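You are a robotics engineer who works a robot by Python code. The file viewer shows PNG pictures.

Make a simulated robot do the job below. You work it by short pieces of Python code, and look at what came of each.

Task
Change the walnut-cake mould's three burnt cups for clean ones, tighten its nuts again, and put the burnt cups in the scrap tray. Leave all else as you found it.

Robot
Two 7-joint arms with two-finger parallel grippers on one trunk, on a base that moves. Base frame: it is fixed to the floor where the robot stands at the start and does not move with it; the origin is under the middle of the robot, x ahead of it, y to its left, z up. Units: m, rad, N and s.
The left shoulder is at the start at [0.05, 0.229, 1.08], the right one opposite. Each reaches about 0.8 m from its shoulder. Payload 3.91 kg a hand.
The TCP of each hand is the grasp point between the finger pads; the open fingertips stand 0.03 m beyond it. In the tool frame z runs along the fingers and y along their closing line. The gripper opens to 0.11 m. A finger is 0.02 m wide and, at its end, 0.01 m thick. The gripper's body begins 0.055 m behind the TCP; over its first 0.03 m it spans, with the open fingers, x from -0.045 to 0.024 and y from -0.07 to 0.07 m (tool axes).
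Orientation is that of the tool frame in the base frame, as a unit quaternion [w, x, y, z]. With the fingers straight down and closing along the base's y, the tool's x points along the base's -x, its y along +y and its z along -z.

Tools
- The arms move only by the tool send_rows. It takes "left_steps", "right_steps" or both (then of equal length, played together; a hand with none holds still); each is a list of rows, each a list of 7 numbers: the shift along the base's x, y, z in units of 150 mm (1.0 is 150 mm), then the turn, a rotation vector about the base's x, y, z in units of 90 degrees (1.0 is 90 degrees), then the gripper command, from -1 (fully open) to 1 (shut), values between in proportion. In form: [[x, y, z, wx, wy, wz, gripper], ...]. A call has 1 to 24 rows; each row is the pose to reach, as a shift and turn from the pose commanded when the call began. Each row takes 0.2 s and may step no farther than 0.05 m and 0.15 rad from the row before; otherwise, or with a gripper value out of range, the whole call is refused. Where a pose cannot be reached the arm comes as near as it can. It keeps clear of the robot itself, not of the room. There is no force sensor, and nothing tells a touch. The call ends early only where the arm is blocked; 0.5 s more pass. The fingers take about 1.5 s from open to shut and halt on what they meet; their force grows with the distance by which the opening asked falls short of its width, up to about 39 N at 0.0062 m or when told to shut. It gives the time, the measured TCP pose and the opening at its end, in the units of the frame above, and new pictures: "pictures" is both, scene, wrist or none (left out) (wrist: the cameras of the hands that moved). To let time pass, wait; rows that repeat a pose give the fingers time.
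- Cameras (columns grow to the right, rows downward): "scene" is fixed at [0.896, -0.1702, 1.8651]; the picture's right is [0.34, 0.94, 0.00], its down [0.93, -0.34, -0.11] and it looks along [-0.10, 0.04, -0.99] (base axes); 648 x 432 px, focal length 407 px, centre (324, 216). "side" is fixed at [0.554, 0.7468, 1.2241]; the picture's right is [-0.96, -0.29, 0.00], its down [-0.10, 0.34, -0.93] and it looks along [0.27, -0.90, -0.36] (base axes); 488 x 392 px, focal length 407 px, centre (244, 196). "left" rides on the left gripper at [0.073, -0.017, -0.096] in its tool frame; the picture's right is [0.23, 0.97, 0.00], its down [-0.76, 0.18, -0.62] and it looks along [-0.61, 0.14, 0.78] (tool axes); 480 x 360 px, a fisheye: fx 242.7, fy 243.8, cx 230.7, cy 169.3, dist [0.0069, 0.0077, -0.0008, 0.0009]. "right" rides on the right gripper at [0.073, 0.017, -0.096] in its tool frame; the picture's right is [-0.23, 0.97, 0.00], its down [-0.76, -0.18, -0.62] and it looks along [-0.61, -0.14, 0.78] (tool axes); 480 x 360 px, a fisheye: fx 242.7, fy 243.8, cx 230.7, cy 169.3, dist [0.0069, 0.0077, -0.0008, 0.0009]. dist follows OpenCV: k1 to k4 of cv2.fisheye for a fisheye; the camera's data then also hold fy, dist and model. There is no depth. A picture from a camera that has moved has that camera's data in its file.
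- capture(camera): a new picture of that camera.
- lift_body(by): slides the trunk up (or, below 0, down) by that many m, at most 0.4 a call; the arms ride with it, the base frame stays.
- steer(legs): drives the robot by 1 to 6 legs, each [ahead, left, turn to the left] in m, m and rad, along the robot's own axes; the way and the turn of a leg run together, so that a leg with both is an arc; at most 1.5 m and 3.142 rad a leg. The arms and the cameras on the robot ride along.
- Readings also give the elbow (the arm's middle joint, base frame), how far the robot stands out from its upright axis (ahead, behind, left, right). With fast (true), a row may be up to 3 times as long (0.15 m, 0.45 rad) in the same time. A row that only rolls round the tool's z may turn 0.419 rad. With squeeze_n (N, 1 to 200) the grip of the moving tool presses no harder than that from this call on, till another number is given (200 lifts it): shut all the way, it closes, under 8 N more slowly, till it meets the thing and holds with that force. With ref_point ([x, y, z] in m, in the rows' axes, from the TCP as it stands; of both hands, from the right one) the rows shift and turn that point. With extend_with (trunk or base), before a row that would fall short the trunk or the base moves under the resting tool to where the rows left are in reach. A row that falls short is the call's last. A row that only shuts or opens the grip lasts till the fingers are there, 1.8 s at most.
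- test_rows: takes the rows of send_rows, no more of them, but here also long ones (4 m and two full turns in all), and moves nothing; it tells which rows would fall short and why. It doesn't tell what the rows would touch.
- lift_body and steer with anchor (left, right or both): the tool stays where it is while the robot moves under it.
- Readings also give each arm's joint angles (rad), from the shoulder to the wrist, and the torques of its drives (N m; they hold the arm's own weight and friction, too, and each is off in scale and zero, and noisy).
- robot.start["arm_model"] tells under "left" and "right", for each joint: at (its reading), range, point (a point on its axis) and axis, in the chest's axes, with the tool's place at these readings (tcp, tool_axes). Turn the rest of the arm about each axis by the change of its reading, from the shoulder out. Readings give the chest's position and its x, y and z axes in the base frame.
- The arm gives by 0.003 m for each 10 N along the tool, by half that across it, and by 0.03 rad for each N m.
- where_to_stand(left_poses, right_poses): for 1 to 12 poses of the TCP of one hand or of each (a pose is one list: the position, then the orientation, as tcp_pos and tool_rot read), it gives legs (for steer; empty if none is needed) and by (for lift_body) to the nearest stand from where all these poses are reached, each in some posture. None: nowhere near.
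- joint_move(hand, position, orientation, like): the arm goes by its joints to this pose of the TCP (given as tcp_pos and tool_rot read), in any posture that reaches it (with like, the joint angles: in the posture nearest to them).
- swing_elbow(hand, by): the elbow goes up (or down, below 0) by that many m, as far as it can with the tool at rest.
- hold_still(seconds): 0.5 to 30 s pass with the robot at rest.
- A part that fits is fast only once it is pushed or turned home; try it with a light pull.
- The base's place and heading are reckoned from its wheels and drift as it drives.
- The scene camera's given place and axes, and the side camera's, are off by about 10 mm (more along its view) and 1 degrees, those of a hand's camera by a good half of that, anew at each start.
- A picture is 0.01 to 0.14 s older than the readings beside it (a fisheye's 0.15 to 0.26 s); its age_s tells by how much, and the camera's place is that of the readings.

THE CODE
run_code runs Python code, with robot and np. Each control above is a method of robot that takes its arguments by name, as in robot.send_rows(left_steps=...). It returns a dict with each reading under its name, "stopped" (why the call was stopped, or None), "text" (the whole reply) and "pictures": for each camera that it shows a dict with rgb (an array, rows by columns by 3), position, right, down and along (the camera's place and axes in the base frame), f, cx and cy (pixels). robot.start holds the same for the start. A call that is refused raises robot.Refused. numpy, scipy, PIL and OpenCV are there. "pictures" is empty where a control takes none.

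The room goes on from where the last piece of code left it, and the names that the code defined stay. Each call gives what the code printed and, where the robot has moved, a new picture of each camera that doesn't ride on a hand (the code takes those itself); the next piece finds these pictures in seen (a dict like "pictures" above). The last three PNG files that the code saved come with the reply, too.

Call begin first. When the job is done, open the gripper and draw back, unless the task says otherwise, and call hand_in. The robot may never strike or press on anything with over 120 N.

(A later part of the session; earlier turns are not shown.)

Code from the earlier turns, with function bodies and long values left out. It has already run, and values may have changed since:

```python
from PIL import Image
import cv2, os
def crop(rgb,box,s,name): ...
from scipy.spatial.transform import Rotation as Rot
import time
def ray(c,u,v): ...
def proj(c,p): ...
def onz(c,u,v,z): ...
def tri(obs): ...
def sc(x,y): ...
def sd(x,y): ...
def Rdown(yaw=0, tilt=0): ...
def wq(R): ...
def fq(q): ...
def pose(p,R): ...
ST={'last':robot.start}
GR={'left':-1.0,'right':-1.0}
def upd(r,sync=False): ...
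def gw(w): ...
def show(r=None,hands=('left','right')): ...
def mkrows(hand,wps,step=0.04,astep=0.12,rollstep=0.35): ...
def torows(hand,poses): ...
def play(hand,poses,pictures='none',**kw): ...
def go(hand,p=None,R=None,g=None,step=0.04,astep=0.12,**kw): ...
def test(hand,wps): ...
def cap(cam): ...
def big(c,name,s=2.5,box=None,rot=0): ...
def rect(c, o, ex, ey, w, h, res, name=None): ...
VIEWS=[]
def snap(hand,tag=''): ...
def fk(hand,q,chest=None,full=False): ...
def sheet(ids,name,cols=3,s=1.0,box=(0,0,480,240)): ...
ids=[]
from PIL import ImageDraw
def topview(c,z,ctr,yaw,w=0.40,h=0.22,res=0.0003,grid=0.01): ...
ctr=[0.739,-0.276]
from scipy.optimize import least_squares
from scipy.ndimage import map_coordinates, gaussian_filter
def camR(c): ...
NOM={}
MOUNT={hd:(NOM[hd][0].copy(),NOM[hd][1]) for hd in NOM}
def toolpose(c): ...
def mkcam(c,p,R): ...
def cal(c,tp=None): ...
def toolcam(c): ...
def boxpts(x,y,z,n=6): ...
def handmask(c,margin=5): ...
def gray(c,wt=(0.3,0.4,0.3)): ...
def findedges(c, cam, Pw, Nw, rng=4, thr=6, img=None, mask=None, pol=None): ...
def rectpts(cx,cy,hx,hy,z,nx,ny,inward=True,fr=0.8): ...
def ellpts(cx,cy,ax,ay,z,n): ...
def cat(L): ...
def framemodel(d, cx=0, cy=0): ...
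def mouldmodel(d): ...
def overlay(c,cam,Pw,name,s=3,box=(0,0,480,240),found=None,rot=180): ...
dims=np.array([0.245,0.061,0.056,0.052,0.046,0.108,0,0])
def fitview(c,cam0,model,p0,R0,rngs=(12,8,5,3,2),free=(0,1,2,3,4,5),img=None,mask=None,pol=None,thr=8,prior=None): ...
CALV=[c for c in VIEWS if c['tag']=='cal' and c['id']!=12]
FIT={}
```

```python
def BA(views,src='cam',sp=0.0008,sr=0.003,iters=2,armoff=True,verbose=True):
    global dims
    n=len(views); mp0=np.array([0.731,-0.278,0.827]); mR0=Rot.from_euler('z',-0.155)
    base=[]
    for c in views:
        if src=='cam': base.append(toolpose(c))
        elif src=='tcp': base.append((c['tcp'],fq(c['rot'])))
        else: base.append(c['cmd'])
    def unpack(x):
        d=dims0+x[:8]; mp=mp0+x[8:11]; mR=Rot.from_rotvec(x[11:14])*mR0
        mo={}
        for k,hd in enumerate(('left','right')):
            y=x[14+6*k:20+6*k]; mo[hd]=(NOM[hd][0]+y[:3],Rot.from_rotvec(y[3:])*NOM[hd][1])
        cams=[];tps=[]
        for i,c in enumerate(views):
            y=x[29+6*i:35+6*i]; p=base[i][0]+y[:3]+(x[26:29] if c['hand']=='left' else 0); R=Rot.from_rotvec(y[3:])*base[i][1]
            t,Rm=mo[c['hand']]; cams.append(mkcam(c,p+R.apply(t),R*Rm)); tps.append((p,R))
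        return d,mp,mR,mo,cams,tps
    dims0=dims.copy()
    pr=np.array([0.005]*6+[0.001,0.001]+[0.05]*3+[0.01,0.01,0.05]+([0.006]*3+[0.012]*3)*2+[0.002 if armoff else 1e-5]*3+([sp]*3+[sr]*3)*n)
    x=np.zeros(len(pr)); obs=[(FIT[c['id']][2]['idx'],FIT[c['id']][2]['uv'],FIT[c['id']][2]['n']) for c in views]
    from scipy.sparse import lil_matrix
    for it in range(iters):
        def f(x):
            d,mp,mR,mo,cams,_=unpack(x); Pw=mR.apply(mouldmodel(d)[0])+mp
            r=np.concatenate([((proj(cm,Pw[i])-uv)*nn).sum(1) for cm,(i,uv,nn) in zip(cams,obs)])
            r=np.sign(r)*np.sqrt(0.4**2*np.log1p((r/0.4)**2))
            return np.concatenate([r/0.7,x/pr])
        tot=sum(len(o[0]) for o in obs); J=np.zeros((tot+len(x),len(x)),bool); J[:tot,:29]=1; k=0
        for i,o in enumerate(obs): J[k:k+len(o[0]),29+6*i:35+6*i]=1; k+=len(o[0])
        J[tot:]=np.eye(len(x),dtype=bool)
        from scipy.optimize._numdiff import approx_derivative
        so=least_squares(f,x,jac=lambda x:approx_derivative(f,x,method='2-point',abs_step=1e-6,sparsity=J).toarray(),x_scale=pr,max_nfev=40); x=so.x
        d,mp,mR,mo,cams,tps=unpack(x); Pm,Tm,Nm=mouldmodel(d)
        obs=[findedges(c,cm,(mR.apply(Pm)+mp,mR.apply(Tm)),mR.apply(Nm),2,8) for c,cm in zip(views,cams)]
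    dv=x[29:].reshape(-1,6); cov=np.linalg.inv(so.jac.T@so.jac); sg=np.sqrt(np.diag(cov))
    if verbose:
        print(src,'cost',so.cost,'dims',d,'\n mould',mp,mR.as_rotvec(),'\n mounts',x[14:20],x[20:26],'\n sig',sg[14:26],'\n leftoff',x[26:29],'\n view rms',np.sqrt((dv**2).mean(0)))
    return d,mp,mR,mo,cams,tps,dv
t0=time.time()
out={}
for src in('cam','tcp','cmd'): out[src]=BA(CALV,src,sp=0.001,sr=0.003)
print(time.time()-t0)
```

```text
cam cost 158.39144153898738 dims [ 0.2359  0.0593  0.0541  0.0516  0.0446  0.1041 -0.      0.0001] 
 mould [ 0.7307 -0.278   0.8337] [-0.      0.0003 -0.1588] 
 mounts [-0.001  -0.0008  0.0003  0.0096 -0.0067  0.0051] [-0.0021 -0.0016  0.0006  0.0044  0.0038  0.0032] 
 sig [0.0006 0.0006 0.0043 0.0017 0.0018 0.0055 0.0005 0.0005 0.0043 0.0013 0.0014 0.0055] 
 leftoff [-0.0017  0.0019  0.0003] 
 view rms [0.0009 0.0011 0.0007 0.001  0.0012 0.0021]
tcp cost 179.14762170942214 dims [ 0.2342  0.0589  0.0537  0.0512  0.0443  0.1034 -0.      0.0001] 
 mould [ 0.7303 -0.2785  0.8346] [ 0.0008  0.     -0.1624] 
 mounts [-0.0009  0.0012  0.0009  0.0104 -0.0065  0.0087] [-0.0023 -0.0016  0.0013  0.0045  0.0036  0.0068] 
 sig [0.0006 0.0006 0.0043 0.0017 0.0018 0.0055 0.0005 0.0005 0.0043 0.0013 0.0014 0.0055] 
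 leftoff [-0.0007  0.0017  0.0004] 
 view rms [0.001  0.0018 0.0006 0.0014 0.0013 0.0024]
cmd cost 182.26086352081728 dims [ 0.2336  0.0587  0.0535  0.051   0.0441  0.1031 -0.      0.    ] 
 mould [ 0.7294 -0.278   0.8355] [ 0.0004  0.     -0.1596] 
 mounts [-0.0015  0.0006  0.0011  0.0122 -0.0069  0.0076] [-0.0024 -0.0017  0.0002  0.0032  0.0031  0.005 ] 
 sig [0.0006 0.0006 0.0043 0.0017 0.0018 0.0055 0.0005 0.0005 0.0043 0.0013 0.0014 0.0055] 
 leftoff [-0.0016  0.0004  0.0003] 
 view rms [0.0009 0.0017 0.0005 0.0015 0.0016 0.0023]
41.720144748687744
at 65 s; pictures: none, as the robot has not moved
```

```python
d,mp,mR,mo,cams,tps,dv=out['cam']
for c,v in zip(CALV,dv): print(c['id'],v*1000)
MOUNT=dict(mo); dims=d.copy(); MP,MR=mp,mR
def Rg(yaw,ax,ang): # yaw, then lean about a base axis
    return Rot.from_rotvec(np.array(ax,float)*ang)*Rdown(yaw)
new=[]
go('right',[0.70,-0.33,0.98],Rdown(-2.8)); go('right',[0.70,-0.33,0.98],Rdown(-0.14))
def collect(hd,lst):
    for p,R in lst:
        t=robot.test_rows(**{hd+'_steps':torows(hd,[(np.array(p),R,GR[hd])])})
        if 'every row' not in t['text']: print('skip',p,t['text'][:150]); continue
        r=go(hd,p,R)
        if r['stopped']: break
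        r=upd(robot.hold_still(seconds=0.5)); c=snap(hd,'cal'); new.append(c['id'])
collect('right',[([0.70,-0.28,1.06],Rdown(-0.14)),([0.72,-0.42,0.93],Rdown(-0.14)),([0.74,-0.16,0.93],Rdown(-0.14)),([0.71,-0.28,0.92],Rdown(-0.14,0.45)),([0.66,-0.28,0.93],Rdown(-0.14,-0.3)),([0.73,-0.33,0.93],Rg(-0.14,[1,0,0],0.5)),([0.73,-0.30,0.93],Rg(-0.14,[1,0,0],-0.35)),([0.73,-0.32,0.93],Rg(-1.7,[1,0,0],0.4)),([0.68,-0.44,1.0],Rdown(-0.14))])
go('right',[0.58,-0.55,1.02],Rdown(-0.14,0))
collect('left',[([0.70,-0.20,1.06],Rdown(-0.14)),([0.72,-0.10,0.93],Rdown(-0.14)),([0.71,-0.26,0.93],Rg(-0.14,[1,0,0],-0.3)),([0.71,-0.22,0.92],Rdown(-0.14,0.45)),([0.66,-0.2,0.93],Rdown(-0.14,-0.3)),([0.73,-0.22,0.93],Rg(-0.14,[1,0,0],-0.6)),([0.73,-0.22,0.93],Rg(1.4,[1,0,0],-0.4))])
go('left',[0.70,0.0,1.02],Rdown(0.6));go('left',[0.70,0.12,1.02],Rdown(-0.14))
for i in new+[1,2,3]:
    c=VIEWS[i]
    p,R,inf=fitview(c,cal(c),mouldmodel(dims),MP,MR,rngs=(7,5,3,2),prior=[0.004]*3+[0.01]*3); FIT[i]=(p,R,inf)
    print(i,c['hand'],p,R.as_rotvec(),inf['N'],round(inf['med'],2))
sheet(new,'a.png',4,0.75)
```

```text
4 [ 1.3219  1.7488  0.2356 -1.1444 -1.4722  2.3212]
5 [ 0.7343  1.1458 -0.7838  0.7524  0.3054  1.4125]
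6 [-1.1439 -1.9157  0.026  -0.8201  0.4389  2.7291]
7 [-1.1016 -2.4033  0.0129 -2.8003  0.657   2.0734]
8 [-0.6083 -0.4715  0.7565 -0.4678  2.1364 -6.9969]
9 [-1.2495  0.9129 -0.3988  1.6323 -1.1677  0.4286]
10 [ 0.8167  1.5165  0.1345  0.373   2.1937 -0.7185]
11 [ 0.8094 -0.0487  0.1026 -1.1131 -2.1066 -1.4582]
13 [-0.3296 -0.0261 -0.9122  1.2102 -0.2697 -0.7182]
14 [ 0.1059 -0.7166 -1.4001 -0.0055  0.1385 -0.0651]
15 [ 0.9031  0.5471  0.9452  0.9008 -1.159  -0.0342]
16 [-0.346  -0.2071  0.7788 -0.3197  1.0415 -0.0279]
17 [-0.2797 -0.4097  0.9812 -0.0299  0.0629 -0.2829]
18 [ 1.2828 -0.2365 -0.8114 -0.0211 -0.7756  0.8978]
19 [-0.2586  0.882   0.2635  0.5937 -0.8853 -1.2176]
20 [ 1.0209 -0.9077  0.8168  0.2146 -0.843  -0.3649]
21 [-1.0097  0.9517 -0.5795  0.4023  0.305   1.7309]
22 right [ 0.7308 -0.2783  0.8331] [-0.0017 -0.0001 -0.1601] 383 0.14
23 right [ 0.7302 -0.2787  0.8329] [-0.0019  0.0011 -0.16  ] 221 0.1
24 right [ 0.7313 -0.2786  0.8333] [ 0.0001 -0.0001 -0.1599] 323 0.1
25 right [ 0.7303 -0.2767  0.834 ] [-0.0001  0.0029 -0.1605] 306 0.12
26 right [ 0.7308 -0.2787  0.834 ] [-0.0001  0.0011 -0.1596] 178 0.15
27 right [ 0.7303 -0.2787  0.8326] [-0.0012  0.0004 -0.1594] 328 0.09
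28 right [ 0.7303 -0.2775  0.8345] [ 0.0026  0.0031 -0.1597] 256 0.14
29 right [ 0.7297 -0.2786  0.8342] [-0.003  -0.0001 -0.159 ] 320 0.11
30 right [ 0.7301 -0.2784  0.834 ] [ 0.0012  0.0016 -0.1607] 311 0.11
31 left [ 0.7326 -0.2756  0.8325] [-0.0002 -0.0019 -0.1609] 356 0.15
32 left [ 0.7325 -0.2772  0.8327] [-0.0033 -0.0001 -0.1603] 245 0.09
33 left [ 0.7324 -0.2759  0.8312] [-0.0024 -0.0009 -0.1596] 354 0.09
34 left [ 0.7319 -0.2769  0.8335] [-0.0009  0.002  -0.1625] 294 0.1
35 left [ 0.7314 -0.2761  0.8333] [ 0.0016 -0.0012 -0.1601] 140 0.1
36 left [ 0.7317 -0.2759  0.8316] [-0.0025  0.     -0.1601] 338 0.09
37 left [ 0.7294 -0.2776  0.833 ] [ 0.0003  0.0007 -0.1597] 294 0.09
1 right [ 0.7335 -0.2741  0.8301] [ 0.0031 -0.0057 -0.1603] 272 0.1
2 left [ 0.7331 -0.2778  0.8353] [-0.0019 -0.0002 -0.1596] 226 0.18
3 left [ 0.7329 -0.2773  0.8344] [-0.0009 -0.001  -0.1617] 272 0.17
at 118 s; pictures: scene, side, a.png
```

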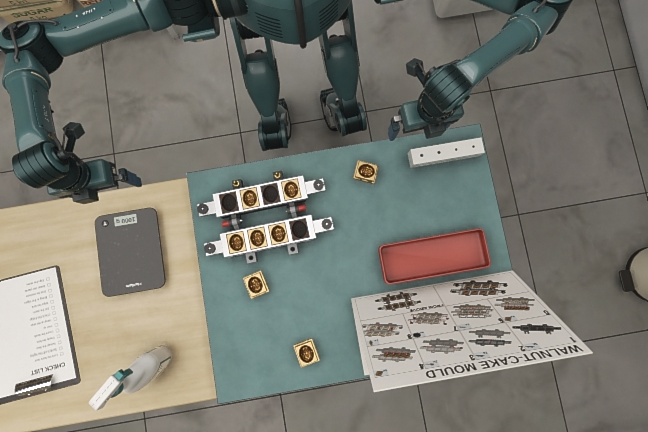

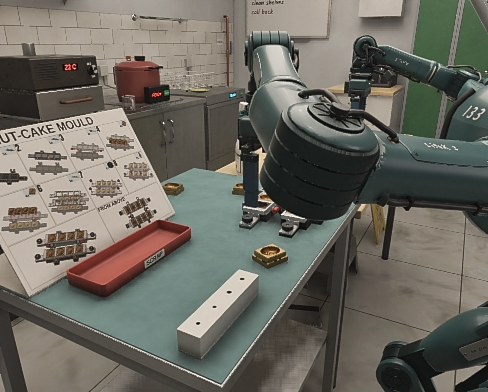

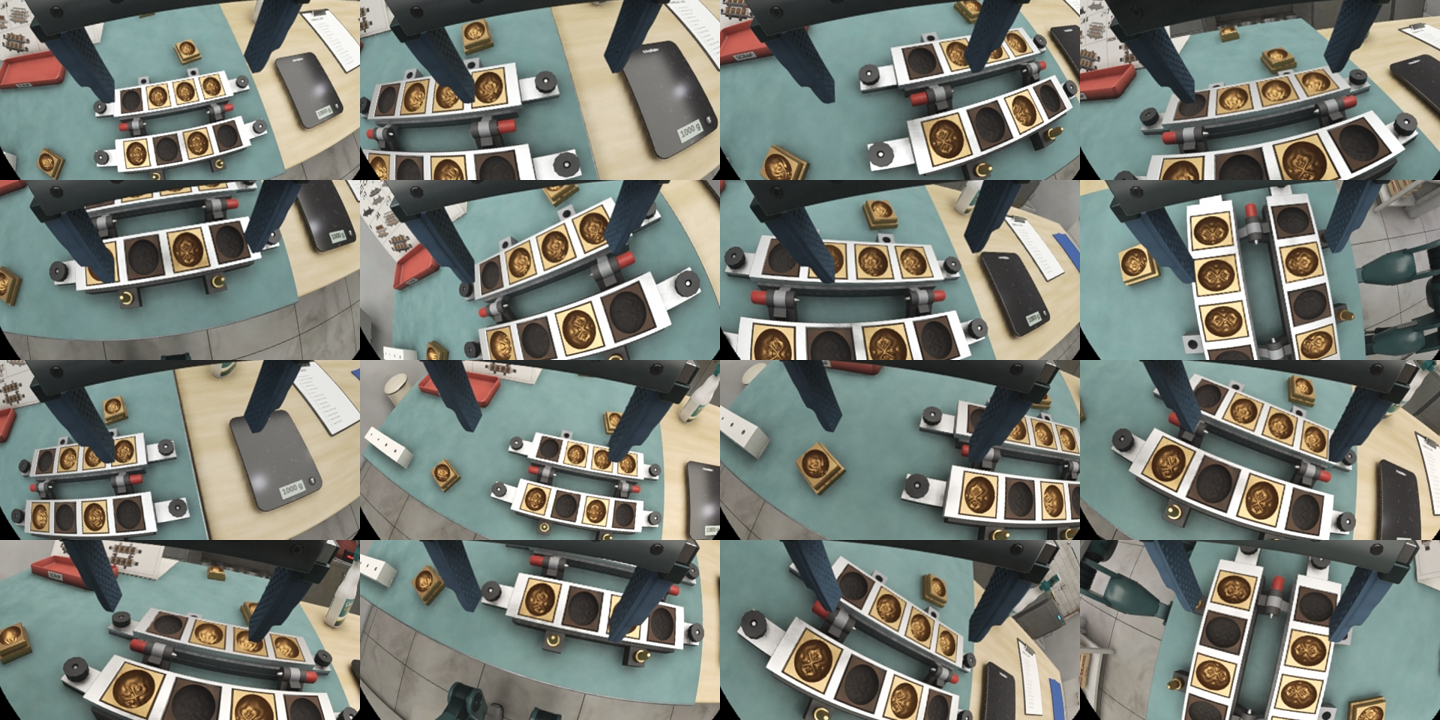

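```python
new=[]
go('left',[0.72,-0.1,0.98],Rdown(0.6))
collect('left',[([0.70,-0.19,0.93],Rdown(-1.1)),([0.73,-0.17,0.95],Rdown(0.5)),([0.74,-0.12,0.97],Rdown(1.45)),([0.72,-0.17,0.94],Rdown(2.4)),([0.73,-0.19,0.93],Rdown(3.0)),([0.72,-0.18,0.94],Rdown(3.9))])
go('left',[0.72,-0.05,1.0],Rdown(2.0)); go('left',[0.70,0.12,1.02],Rdown(-0.14))
for i in new+[12]:
    c=VIEWS[i]
    p,R,inf=fitview(c,cal(c),mouldmodel(dims),MP,MR,rngs=(7,5,3,2),prior=[0.004]*3+[0.01]*3); FIT[i]=(p,R,inf)
CALV=[c for c in VIEWS if c['tag']=='cal' and c['id']>=12]
for src in('cam','tcp'):
    out[src]=BA(CALV,src,sp=0.0007,sr=0.002)
d,mp,mR,mo,cams,tps,dv=out['cam']
for c,v,tp in zip(CALV,dv,tps): print(c['id'],c['hand'],np.round(v*1000,1),'tcp',np.round((tp[0]-c['tcp'])*1000,1),'cmd',np.round((tp[0]-c['cmd'][0])*1000,1),np.round((tp[1]*c['cmd'][1].inv()).as_rotvec()*1000,1))
```

```text
cam cost 245.80424451742067 dims [ 0.2357  0.0593  0.054   0.0515  0.0445  0.1041 -0.0001 -0.0001] 
 mould [ 0.7306 -0.2781  0.8329] [-0.0004 -0.0006 -0.1604] 
 mounts [-0.0005 -0.0037  0.0008  0.0081 -0.0063  0.0046] [-0.0022 -0.0013  0.0017  0.0045  0.0037  0.0044] 
 sig [0.0003 0.0003 0.0008 0.0009 0.0009 0.0016 0.0003 0.0003 0.0008 0.0008 0.0008 0.0016] 
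 leftoff [-0.0005  0.0006  0.0003] 
 view rms [0.0005 0.0005 0.0006 0.0006 0.0005 0.0007]
tcp cost 245.5348927652135 dims [ 0.2358  0.0593  0.0541  0.0515  0.0446  0.1041 -0.0001 -0.0001] 
 mould [ 0.7301 -0.278   0.8326] [-0.0002 -0.0011 -0.1609] 
 mounts [-0.0009 -0.0038  0.0023  0.0077 -0.0055  0.005 ] [-0.002  -0.0015  0.0021  0.0039  0.003   0.0051] 
 sig [0.0003 0.0003 0.0008 0.0009 0.0009 0.0016 0.0003 0.0003 0.0008 0.0008 0.0008 0.0016] 
 leftoff [-0.0001  0.0005  0.0004] 
 view rms [0.0005 0.0005 0.0005 0.0006 0.0007 0.0012]
12 left [-0.1 -0.2 -0.3 -0.6 -0.1 -1.1] tcp [ 0.4  0.9 -0.6] cmd [-0.1 -0.7 -1.1] [ 3.1 -0.8 -4.7]
13 right [-0.6 -0.1 -0.8  0.6  0.3 -1.1] tcp [ 1.1 -0.3  0. ] cmd [ 0.6 -1.7  1.6] [-0.3 -1.6 -3.4]
14 right [-0.  -0.9 -1.4 -0.2  0.2 -0.4] tcp [1.  0.3 0.2] cmd [ 2.2 -0.4 -0.7] [ 1.6 -1.9 -3.4]
15 right [ 0.8  0.4  0.9  0.7 -0.8 -0.5] tcp [ 0.9 -0.5 -1.1] cmd [1.5 0.3 0.9] [ 1.3 -1.1 -0.7]
16 right [-0.7 -0.3  0.7 -0.3  1.1 -0.4] tcp [-0.6  1.1  0.3] cmd [1.3 0.4 0.4] [-2.2  3.4  2.8]
17 right [-0.6 -0.3  1.  -0.   0.3 -0.6] tcp [-0.  -0.1  0.1] cmd [ 0.7 -0.4  1.1] [-1.5  2.5 -0.4]
18 right [ 1.  -0.1 -0.8 -0.3 -0.8  0.4] tcp [-0.4  0.4 -0.3] cmd [ 1.7 -0.9  0.4] [-1.6  5.1 -4.7]
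19 right [-0.3  1.   0.3  0.4 -0.2 -1.5] tcp [ 1.5 -0.4 -1.1] cmd [ 1.5 -0.1  0.9] [-2.5  1.1 -1.1]
20 right [ 1.  -0.8  0.7 -0.1 -0.7 -0.9] tcp [ 1.4 -0.   1.2] cmd [ 1.9 -0.8  1.4] [-1.5 -0.4  0.7]
21 right [-1.   0.9 -0.6  0.3  0.9  1.1] tcp [ 0.3  0.1 -0. ] cmd [ 0.8 -0.3  0.5] [-1.5  6.  -3.1]
22 right [-0.1  0.   0.4  0.3  0.1  0.4] tcp [ 0.8  0.1 -0.5] cmd [-2.3 -0.6  0.4] [-2.6  1.5 -0. ]
23 right [ 0.3  0.5  0.6  1.3 -0.4  0.4] tcp [ 0.6 -0.5 -0.4] cmd [-0.  -0.4 -0.2] [-3.   0.3  0.2]
24 right [-0.6  0.3  0.4 -0.3  0.8  0.5] tcp [ 0.2  0.2 -0.5] cmd [ 0.2 -1.6  1.4] [ 3.8 -2.4 -1.2]
25 right [-0.2 -1.3 -0.3 -1.1 -0.8  0.6] tcp [ 0.6 -0.5 -0.2] cmd [-0.9 -2.8  1.2] [ 3.  -1.2  0.6]
26 right [ 0.2  0.5 -0.3  0.4  0.1  0.2] tcp [-0.4 -0.3 -0.5] cmd [ 0.1 -0.   0.7] [ 3.6 -1.9 -0.4]
27 right [ 0.3  0.1  0.9  0.7 -0.3 -0.1] tcp [ 0.2 -0.3  0.1] cmd [ 0.2 -1.3  1.7] [2.3 0.8 0.9]
28 right [ 0.2 -0.2 -0.7 -1.5 -0.7  0.4] tcp [ 1.1 -0.9  1.3] cmd [ 0.8 -1.1  1.6] [-1.3 -0.2 -2.8]
29 right [ 0.7  0.1 -0.6  1.1 -0.5 -0.3] tcp [ 0.8 -0.3  0.2] cmd [-0.3  0.5  0.8] [ 1.2 -4.5 -3.5]
30 right [ 0.5  0.4 -0.2 -0.7 -0.4  1.1] tcp [ 0.1  0.4 -0.5] cmd [-0.1 -1.1  2.4] [ 0.9  0.1 -4.9]
31 left [-0.3 -0.5  0.3 -1.3  0.8 -0. ] tcp [ 0.   0.1 -1.5] cmd [ 1.2 -0.2 -1.5] [-3.3 -0.8 -3.2]
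32 left [-0.2  0.7  0.5  0.5  0.  -0.6] tcp [ 1.   0.1 -0.2] cmd [-0.8 -0.1 -0.1] [-3.1 -1.2 -2.7]
33 left [-0.2 -0.3  0.9  0.3  0.4 -1.2] tcp [ 0.9 -0.1 -1.2] cmd [ 0.  -1.5  0.1] [-3.   2.5 -4.1]
34 left [-0.1  0.8 -0.3 -0.2 -0.6  1. ] tcp [ 0.8 -0.3 -0.4] cmd [ 1.2 -1.  -0. ] [-1.4  0.1 -1.2]
35 left [ 0.8 -0.1 -0.2 -0.5 -0.2  0.4] tcp [-0.1  1.6 -0.1] cmd [ 0.2 -0.4 -0.3] [-1.7 -4.4  0.3]
36 left [ 0.5 -0.6 -0.1  0.4 -0.1 -0.6] tcp [ 0.5 -0.8 -0.3] cmd [ 0.  -0.4 -1.1] [ 1.5 -1.7  1.4]
37 left [-0.7  0.1 -0.6  0.1 -0.1 -0.6] tcp [ 1.2  0.1 -1. ] cmd [ 0.2 -0.8 -0.5] [ 1.  -6.6  0.4]
38 left [-0.4  0.1  0.4 -0.4 -0.   0.3] tcp [ 0.5 -0.9 -1.2] cmd [ 0.4 -1.  -1.1] [-1.4 -0.4 -2. ]
39 left [ 0.1 -0.2 -0.8  0.2  0.3 -0.1] tcp [ 1.3 -0.   0.3] cmd [ 0.8 -0.8 -0.2] [-0.8  0.8  1. ]
40 left [-0.2  0.   0.2 -0.1  0.3  0.2] tcp [-0.5  0.4 -0.9] cmd [ 0.8  1.  -1.1] [ 0.7 -1.8 -0.5]
41 left [ 0.8  0.4  0.1  0.4 -0.5  1.7] tcp [-0.2  0.3 -1.3] cmd [ 1.3  0.7 -0.9] [ 0.7 -5.  -2.6]
42 left [-0.1 -0.5 -0.4  0.6  1.   0.2] tcp [-0.4  0.4 -0.8] cmd [ 0.9 -0.4 -0.1] [ 3.2  2.1 -2.1]
43 left [-0.   0.3  0.2 -0.2 -0.6  0.6] tcp [ 0.5  0.2 -2.1] cmd [ 0.5 -0.6 -1.3] [-0.6 -1.3 -3.6]
at 145 s; pictures: scene, side
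```

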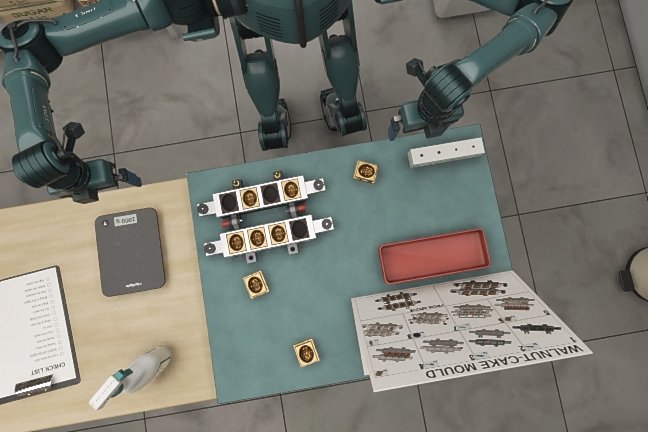

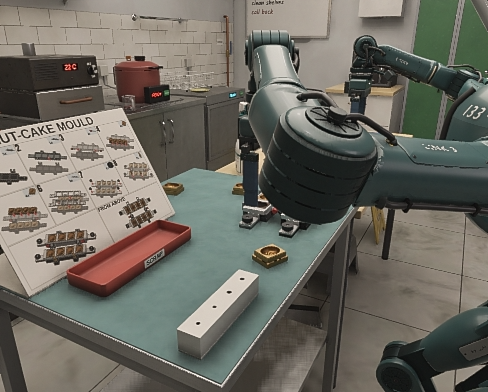

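```python
for hd in('left','right'):
    V=[c for c in CALV if c['hand']==hd]
    Rm=Rot.concatenate([fq(c['rot']).inv()*camR(c) for c in V]).mean()
    T=np.array([(camR(c)*Rm.inv()).inv().apply(c['position']-c['tcp']) for c in V])
    print(hd,T.mean(0),T.std(0),(Rm*NOM[hd][1].inv()).as_rotvec()); NOM[hd]=(T.mean(0),Rm)
def toolpose(c):
    t,Rm=NOM[c['hand']]; R=camR(c)*Rm.inv(); p=np.array(c['position'])-R.apply(t)
    R2=fq(c['rot']); return (p+c['tcp'])/2, Rot.from_rotvec(0.35*(R2*R.inv()).as_rotvec())*R
d,mp,mR,mo,cams,tps,dv=BA(CALV,'cam',sp=0.0005,sr=0.0015,armoff=False)
MOUNT=dict(mo); dims=d.copy(); MP,MR=mp,mR
RC={c['id']:cm for c,cm in zip(CALV,cams)}
for i in(2,3):
    c=VIEWS[i]; p,R,inf=fitview(c,cal(c),mouldmodel(dims),MP,MR,rngs=(5,3,2),prior=[0.004]*3+[0.01]*3)
    # move the camera so that the mould sits at MP,MR
    dR=MR*R.inv(); cm=cal(c); RC[i]=mkcam(c,dR.apply(cm['position']-p)+MP,dR*camR(cm))
def multifit(modelf,x0,pr,ids,rngs=(4,3,2,1.5),pol=None,thr=6,imgf=gray,cams=None,frame=None,vis=None):
    cams=cams or RC; fp,fR=frame or (MP,MR)
    x0=np.array(x0,float); pr=np.array(pr,float); x=x0.copy()
    im={i:(imgf(VIEWS[i]),handmask(VIEWS[i])) for i in ids}
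    for rg in rngs:
        Pm,Tm,Nm=modelf(x); obs={}
        for i in ids:
            idx,uv,n=findedges(VIEWS[i],cams[i],(fR.apply(Pm)+fp,fR.apply(Tm)),fR.apply(Nm),rg,thr,im[i][0],im[i][1],pol)
            if vis is not None:
                k=vis(fR.inv().apply(cams[i]['position']-fp),Pm,Nm)[idx]; idx,uv,n=idx[k],uv[k],n[k]
            obs[i]=(idx,uv,n)
        def f(x):
            Pw=fR.apply(modelf(x)[0])+fp
            return np.concatenate([((proj(cams[i],Pw[o[0]])-o[1])*o[2]).sum(1) for i,o in obs.items() if len(o[0])]+[(x-x0)/pr])
        so=least_squares(f,x,loss='cauchy',f_scale=max(0.3,rg/6),x_scale=pr); x=so.x
    r=so.fun[:-len(x)]
    return x,dict(N=len(r),med=round(float(np.median(np.abs(r))),2),obs=obs)
ALL=[c['id'] for c in CALV]+[2,3]
farside=lambda cp,Pm,Nm: ((Pm-cp)[:,:2]*Nm[:,:2]).sum(1)>0
NUT={}
for nm,(x,y) in dict(NR=(-0.052,-0.148),NL=(-0.052,0.148),FR=(0.052,-0.148),FL=(0.052,0.148)).items():
    xx,inf=multifit(lambda x:ellpts(x[0],x[1],x[3],x[3],x[2],24),[x,y,-0.006,0.0135],[0.005]*4,ALL,pol=1,vis=farside)
    NUT[nm]=xx; print(nm,xx*1000,inf['N'],inf['med'])
Pn=np.concatenate([ellpts(x[0],x[1],x[3],x[3],x[2],24)[0] for x in NUT.values()])
overlay(VIEWS[3],RC[3],MR.apply(Pn)+MP,'a.png',4,(60,0,400,230))
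overlay(VIEWS[2],RC[2],MR.apply(Pn)+MP,'b.png',4,(60,0,400,230));
```

```text
left [ 0.0722 -0.0171 -0.0951] [0.0009 0.001  0.0009] [-0.0004  0.0007 -0.    ]
right [ 0.0724  0.017  -0.0954] [0.0009 0.0009 0.001 ] [-0.0005 -0.0004  0.0002]
cam cost 240.4706375463579 dims [ 0.2354  0.0592  0.054   0.0514  0.0445  0.1039 -0.0001 -0.0001] 
 mould [ 0.7305 -0.2782  0.8329] [-0.0003 -0.0008 -0.1615] 
 mounts [-0.0005 -0.0035  0.0009  0.0083 -0.0061  0.0056] [-0.0022 -0.0014  0.002   0.0045  0.0036  0.0054] 
 sig [0.0002 0.0002 0.0005 0.0007 0.0008 0.001  0.0002 0.0002 0.0004 0.0007 0.0007 0.001 ] 
 leftoff [-0.  0. -0.] 
 view rms [0.0004 0.0003 0.0003 0.0004 0.0005 0.0005]
NR [ -51.9587 -151.7999   -6.814    13.4816] 244 0.19
NL [-52.0412 152.0054  -6.7216  13.4485] 260 0.17
FR [  52.0097 -152.0562   -7.2      13.5411] 214 0.14
FL [ 51.8633 151.9509  -6.9248  13.5734] 220 0.14
at 145 s; pictures: a.png, b.png
```

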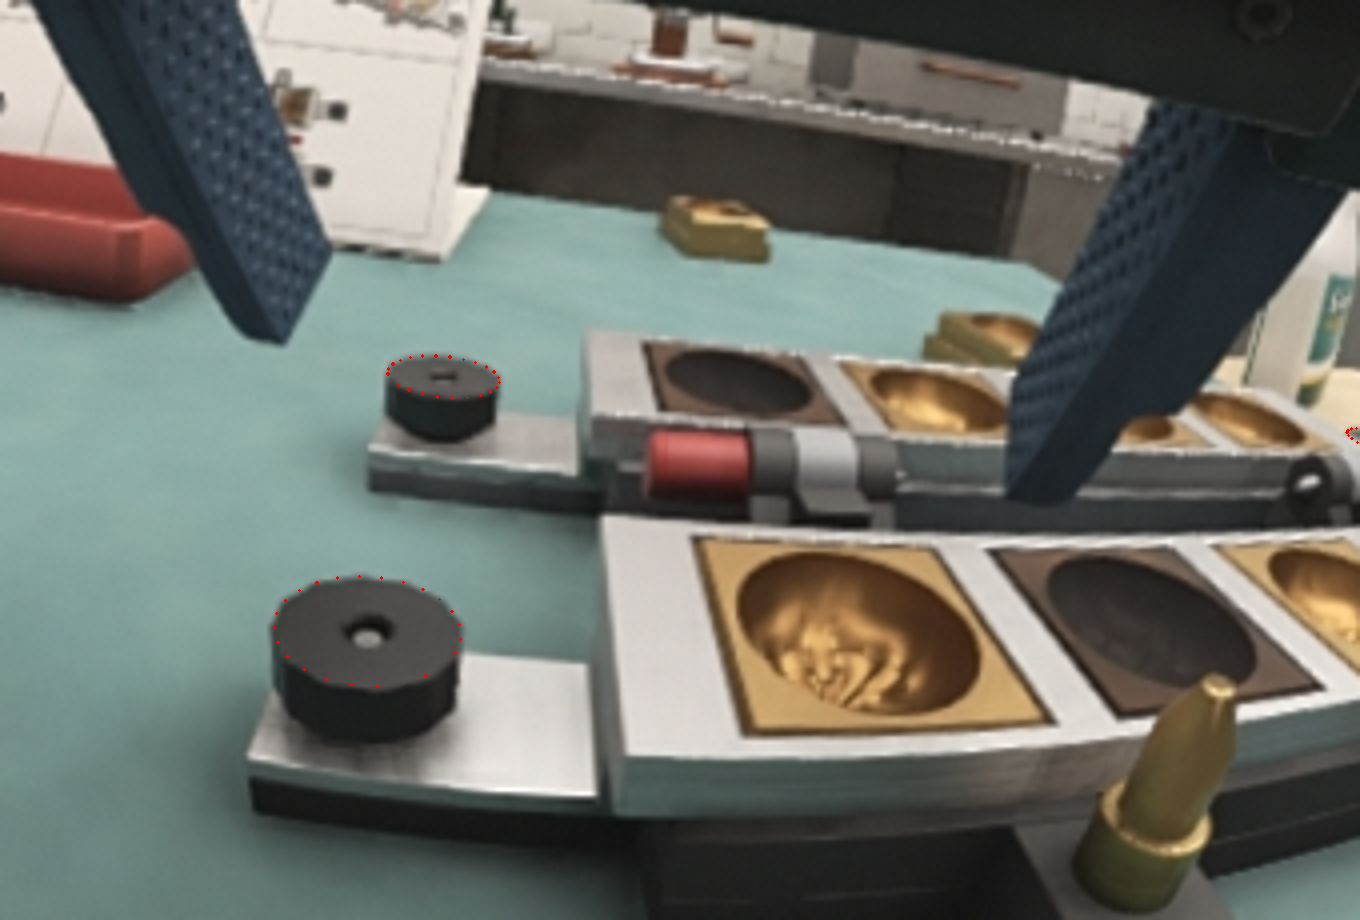

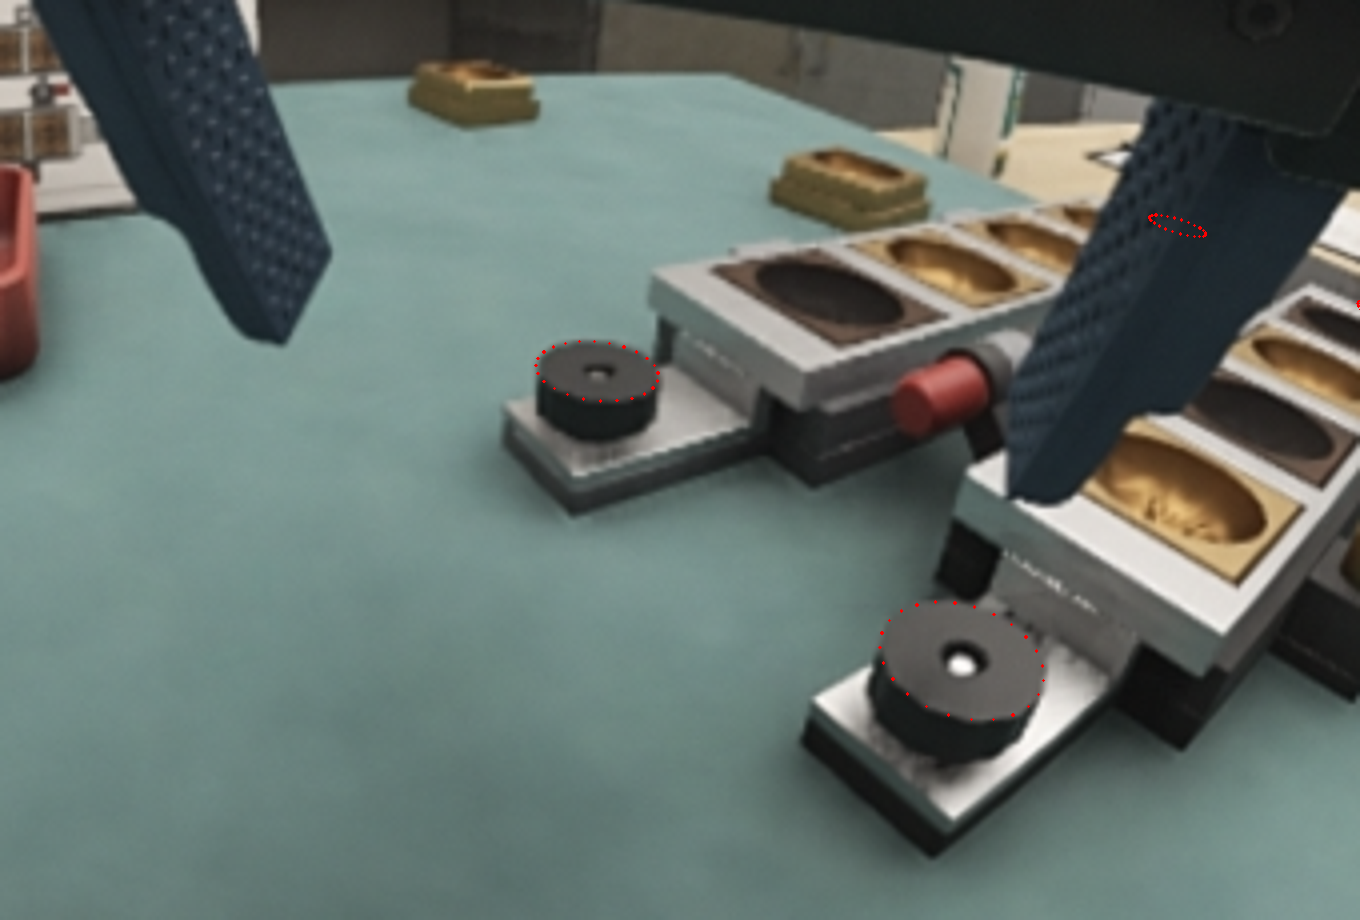

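```python
def px(i,x,y,s=4,box=(60,0,400,230)): return (RC[i],box[2]-x/s-0.5,box[3]-y/s-0.5)
def M(p): return MR.inv().apply(np.array(p)-MP)
def Wd(p): return MR.apply(np.array(p,float))+MP
for nm,a,b in[('tab top',(249,762),(950,823)),('tab under',(250,775),(946,836)),('base bottom',(254,813),(934,857)),('frame top',(627,757),(1224,633)),('frame under',(615,812),(1205,677)),('far tab top',(368,448),(577,476)),('far bottom',(370,490),(573,514)),('far body bottom',(603,512),(814,487)),('stud tip',(368,638),(961,665))]:
    p,e=tri([px(3,*a),px(2,*b)]); print(nm,M(p)*1000,p[2],e)
nutbot=lambda x:ellpts(-0.052,0.152,0.0135,0.0135,x[0],24)
near=lambda cp,Pm,Nm: ((Pm-cp)[:,:2]*Nm[:,:2]).sum(1)<-0.06
print(multifit(nutbot,[-0.018],[0.005],ALL,pol=1,vis=near)[0])
# guide pin tips
overl=[]
for i in(19,21,26,35):
    big(VIEWS[i],'v%d.png'%i,1)
im=Image.new('RGB',(1440,1440))
overlay(VIEWS[26],RC[26],Wd([[0,0,0]]),'a.png',3); overlay(VIEWS[19],RC[19],Wd([[0,0,0]]),'b.png',3); overlay(VIEWS[42],RC[42],Wd([[0,0,0]]),'c.png',3);
```

```text
tab top [-67.693  166.4687 -21.9684] 0.8108038585039252 [0.0001, 0.0001]
tab under [-68.0129 166.5878 -24.5453] 0.8082265962030972 [0.0001, 0.0001]
base bottom [-68.1084 166.2305 -31.5786] 0.8011932914667893 [0.0005, 0.0005]
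frame top [-81.5161 117.4397  -0.0979] 0.83267475402679 [0.0002, 0.0002]
frame under [-82.2321 117.9194  -9.1068] 0.8236651834445736 [0.0, 0.0]
far tab top [ 34.5006 166.7643 -20.0802] 0.8127787658537741 [0.0, 0.0]
far bottom [ 35.7495 166.0293 -31.3028] 0.8015573966381394 [0.0002, 0.0002]
far body bottom [ 15.6789 114.4898 -23.4819] 0.8093740497172471 [0.0036, 0.0036]
stud tip [-52.1948 151.8668  -8.43  ] 0.8243590349243964 [0.0001, 0.0001]
[-0.0169]
at 145 s; pictures: a.png, b.png, c.png
```

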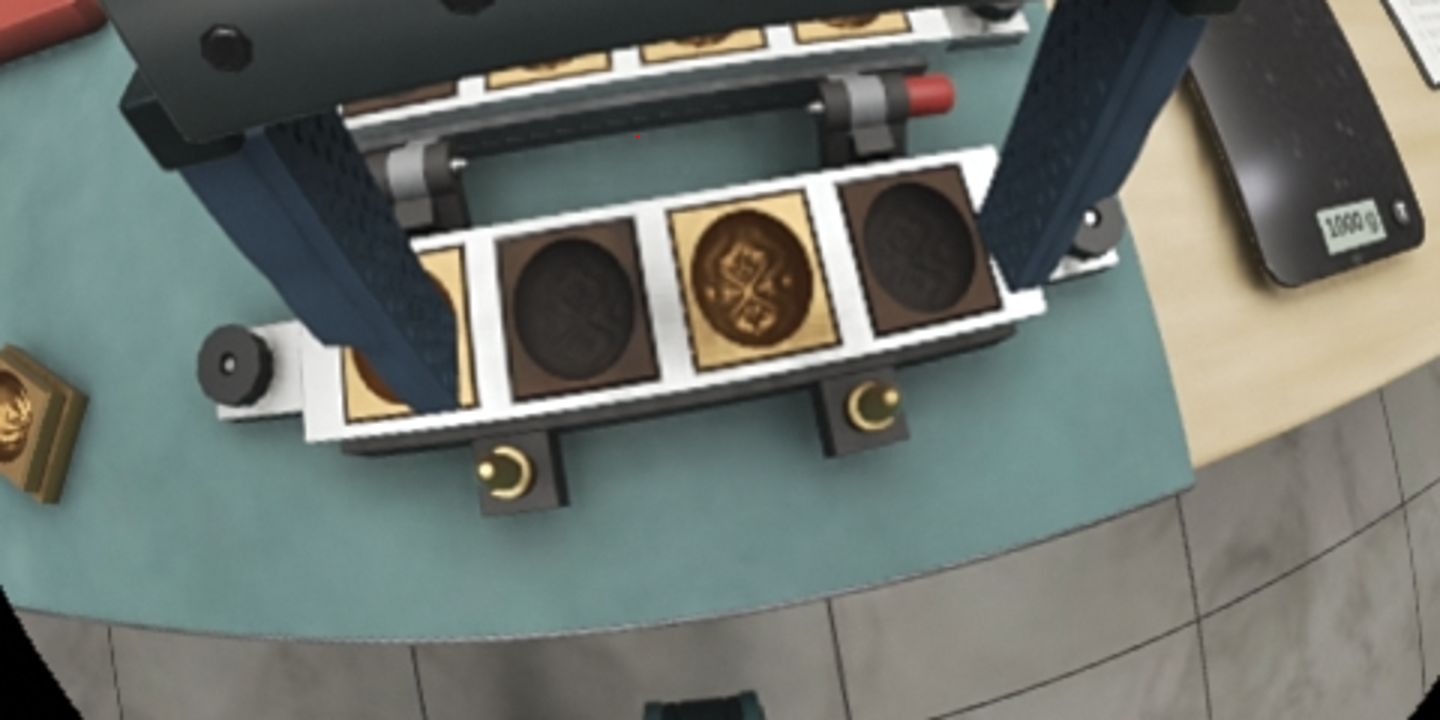

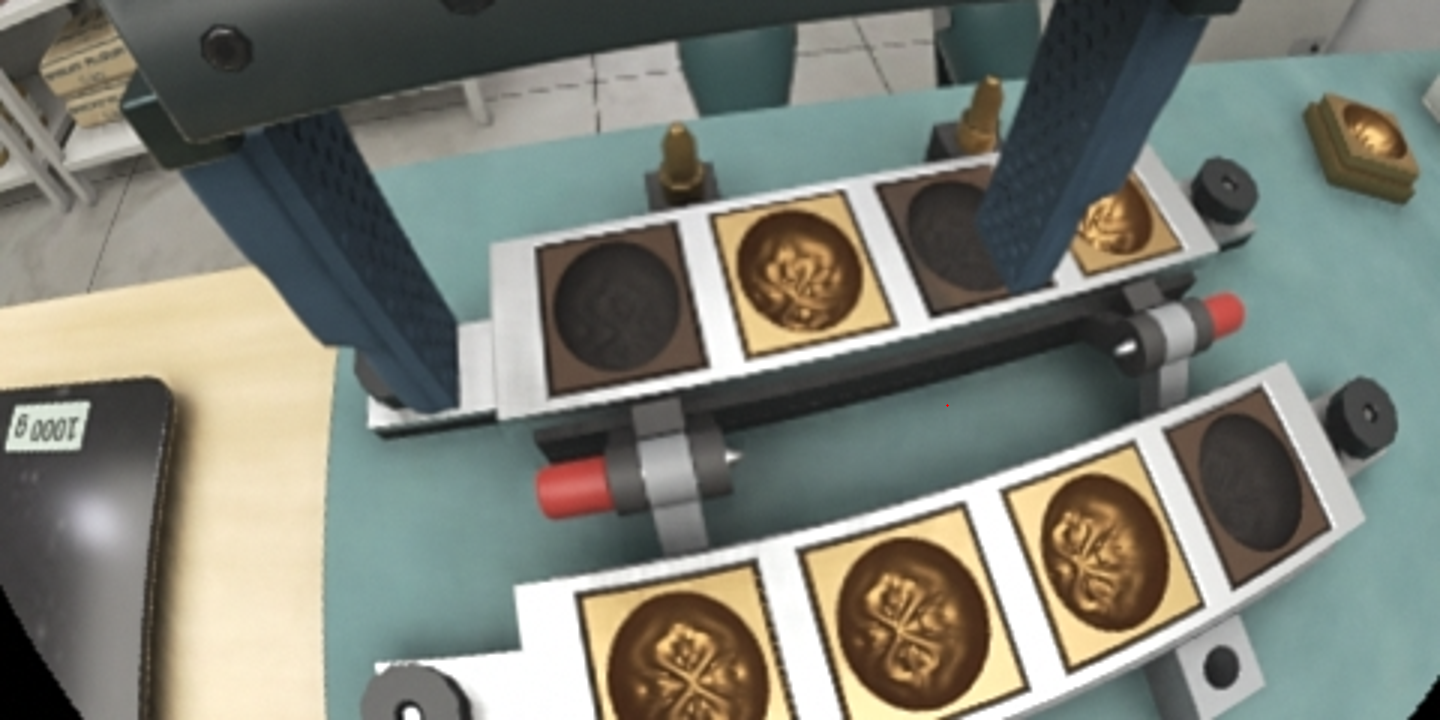

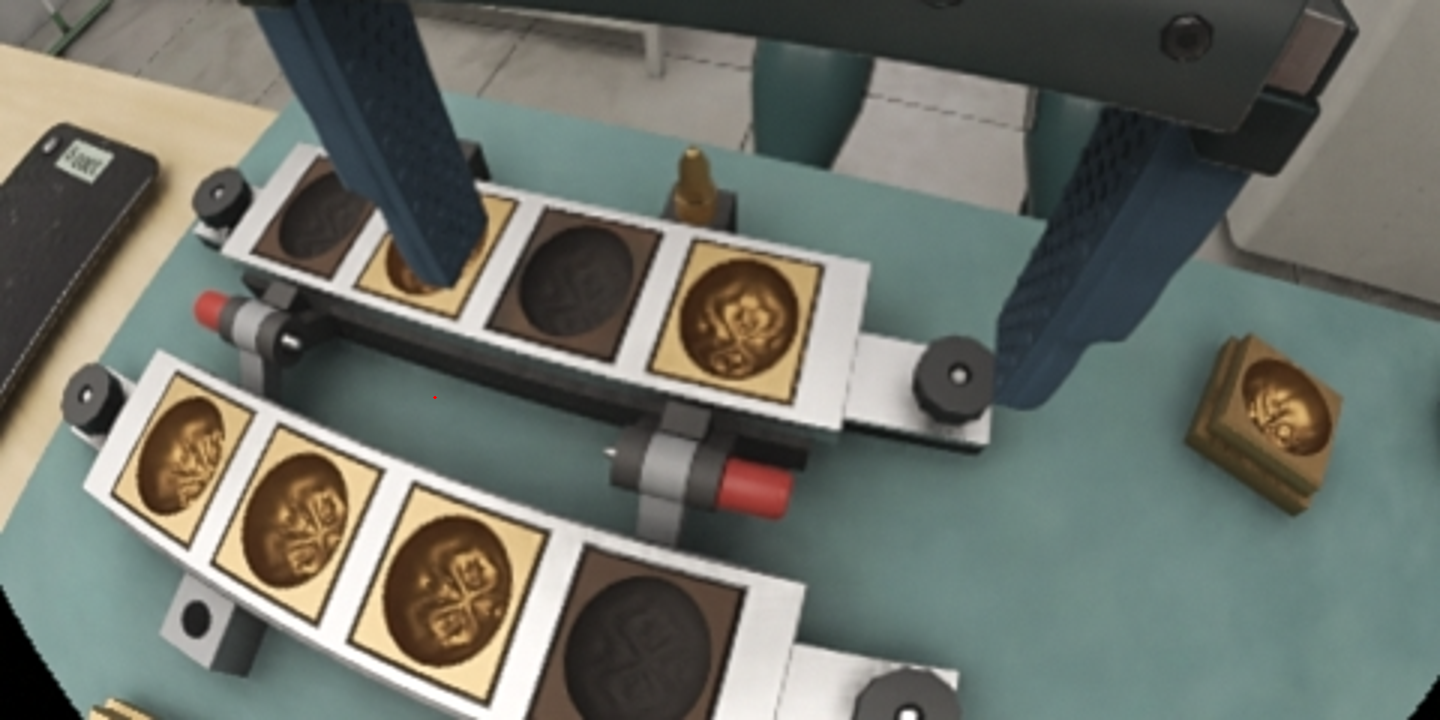

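```python
B3=(0,0,480,240)
p,e=tri([px(26,485,470,3,B3),px(19,991,79,3,B3),px(42,693,151,3,B3),px(3,1217,686)]); print('pinL',M(p)*1000,p,e)
p,e=tri([px(26,891,396,3,B3),px(19,677,127,3,B3)]); print('pinR',M(p)*1000,p,e)
I0=(np.zeros(3),Rot.identity())
def gold(c):
    a=c['rgb'].astype(float); return a[...,0]*1.0-a[...,2]*0.6
def red(c): return c['rgb'][...,0].astype(float)
def place(model,x,y,z,yaw):
    R=Rot.from_euler('z',yaw); return R.apply(model[0])+[x,y,z],R.apply(model[1]),R.apply(model[2])
# ellipse of the cups in the mould
def cupsin(x):
    return cat([ellpts(sx*0.052,(k-1.5)*0.054,x[0],x[1],x[2],20) for sx,k in[(-1,1),(-1,3),(1,0),(1,1),(1,2)]])
xx,inf=multifit(cupsin,[0.0215,0.018,0],[0.003]*3,ALL,pol=1,imgf=red); print('ellipse',xx*1000,inf['N'],inf['med']); EL=xx[:2]
ims=[]
for i in(0,32,24,42,39):
    cm=RC.get(i) or cal(VIEWS[i]); ims.append(topview(cm,0.821,[0.712,0.008],0,0.12,0.12,0.0004))
ims2=[]
for i in(13,14,15,23,29):
    cm=RC.get(i); ims2.append(topview(cm,0.821,[0.883,-0.36],0,0.12,0.12,0.0004))
Image.fromarray(np.vstack([np.hstack(ims),np.hstack(ims2)])).save('a.png')
```

```text
pinL [-96.9748  53.8318  19.9585] [ 0.6434 -0.2095  0.8527] [0.0005, 0.0007, 0.0002, 0.0002]
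pinR [-96.6523 -53.8047  20.3596] [ 0.6264 -0.3158  0.8532] [0.0002, 0.0002]
ellipse [21.6552 18.1891  0.1102] 2298 0.12
at 145 s; pictures: a.png
```

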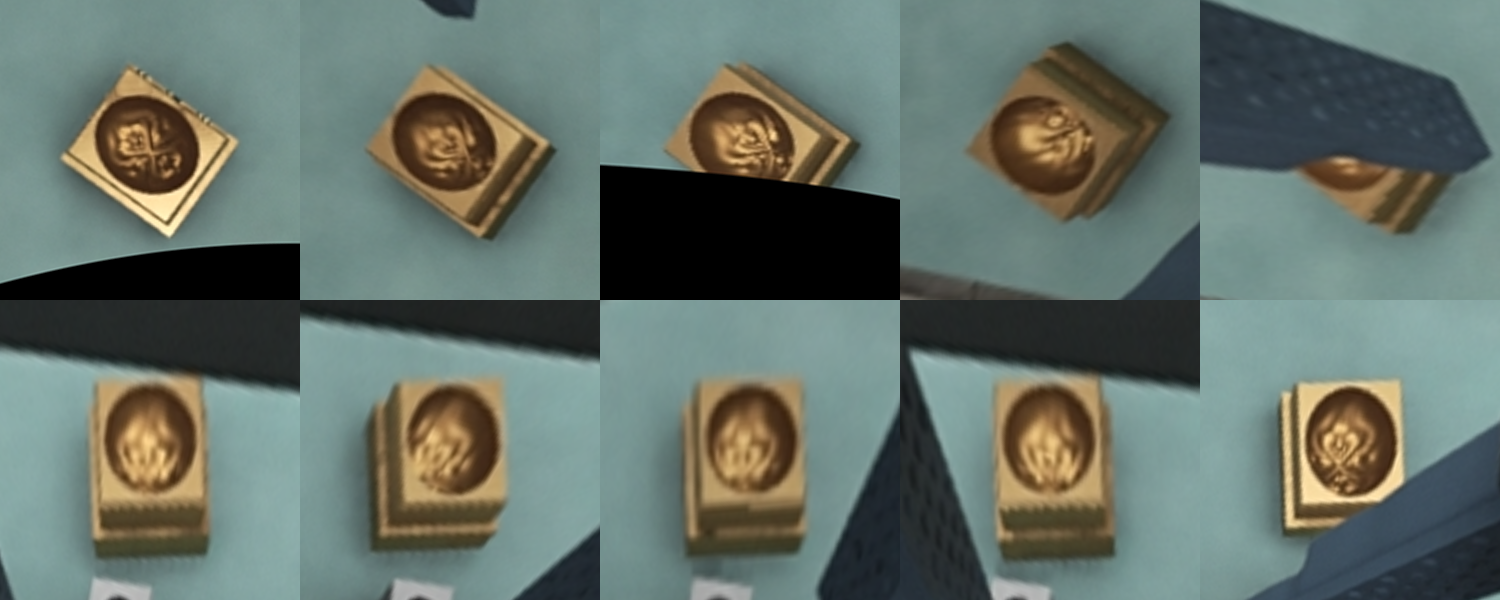

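```python
def cupedge(c):
    return c['rgb'][...,0].astype(float)
CUPS={}
idsA=[i for i in ALL]
for nm,x0 in dict(A=[0.7145,0.009,0.822,0.95],B=[0.887,-0.362,0.822,0.0]).items():
    xx,inf=multifit(lambda x:place(ellpts(0,0,EL[0],EL[1],0,28),*x),x0,[0.005,0.005,0.005,0.1],idsA,pol=1,imgf=cupedge,frame=I0)
    print(nm,xx,inf['N'],inf['med']); CUPS[nm]=xx
    def hue(c):
        a=c['rgb'].astype(float); return a[...,2]-a[...,0]
    x2,inf=multifit(lambda x:place(rectpts(0,0,x[4],x[5],0,6,6,False),*x[:4]),list(xx)+[0.0245,0.021],[0.0003,0.0003,0.0003,0.1,0.003,0.003],idsA,pol=1,imgf=hue,frame=I0,vis=lambda cp,Pm,Nm: ((Pm-cp)[:,:2]*Nm[:,:2]).sum(1)>0.08)
    print('  top',x2,inf['N'],inf['med']); CUPS[nm]=x2[:4]
    x3,inf=multifit(lambda x:place(rectpts(0,0,x[0],x[1],x[2],6,6,False),*x2[:4]),[0.0275,0.024,-0.021],[0.003,0.003,0.003],idsA,pol=1,imgf=hue,frame=I0,vis=lambda cp,Pm,Nm: ((Pm-cp)[:,:2]*Nm[:,:2]).sum(1)<-0.03)
    print('  bottom',x3,inf['N'],inf['med'])
def cupwire(x,hx=0.0245,hy=0.021,fx=0.0275,fy=0.024,h1=0.009,h=0.021):
    return place(cat([ellpts(0,0,EL[0],EL[1],0,28),rectpts(0,0,hx,hy,0,8,8,fr=1),rectpts(0,0,fx,fy,-h1,8,8,fr=1),rectpts(0,0,fx,fy,-h,8,8,fr=1)]),*x)[0]
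def zoomat(c,cam,p,Pw,r=40,s=6):
    u,v=proj(cam,p)[0]; u,v=int(u),int(v); return overlay(c,cam,Pw,None,s,(u-r,v-r,u+r,v+r))
def hs(ims,name):
    Image.fromarray(np.hstack([np.array(i) for i in ims])).save(name)
hs([zoomat(VIEWS[i],RC[i],CUPS[k][:3],cupwire(CUPS[k])) for i,k in((42,'A'),(32,'A'),(13,'B'))],'a.png')
hs([zoomat(VIEWS[i],RC[i],CUPS[k][:3],cupwire(CUPS[k])) for i,k in((2,'B'),(29,'B'),(21,'B'))],'b.png')
print(tri([px(2,473,68),px(3,715,204),(RC[16],480-38-.5,240-(329-240)-.5)]))
```

```text
A [0.7147 0.0094 0.823  0.9481] 276 0.14
  top [0.7147 0.0094 0.823  0.9468 0.0239 0.0202] 91 0.14
  bottom [ 0.0269  0.0237 -0.0218] 116 0.22
B [ 0.8847 -0.3599  0.8232  0.0187] 495 0.14
  top [ 0.8847 -0.3599  0.8229  0.0321  0.0242  0.0208] 172 0.13
  bottom [ 0.0272  0.0233 -0.0214] 202 0.21
(array([ 1.082 , -0.2988,  0.8244]), [0.0039, 0.0039, 0.0078])
at 145 s; pictures: a.png, b.png
```

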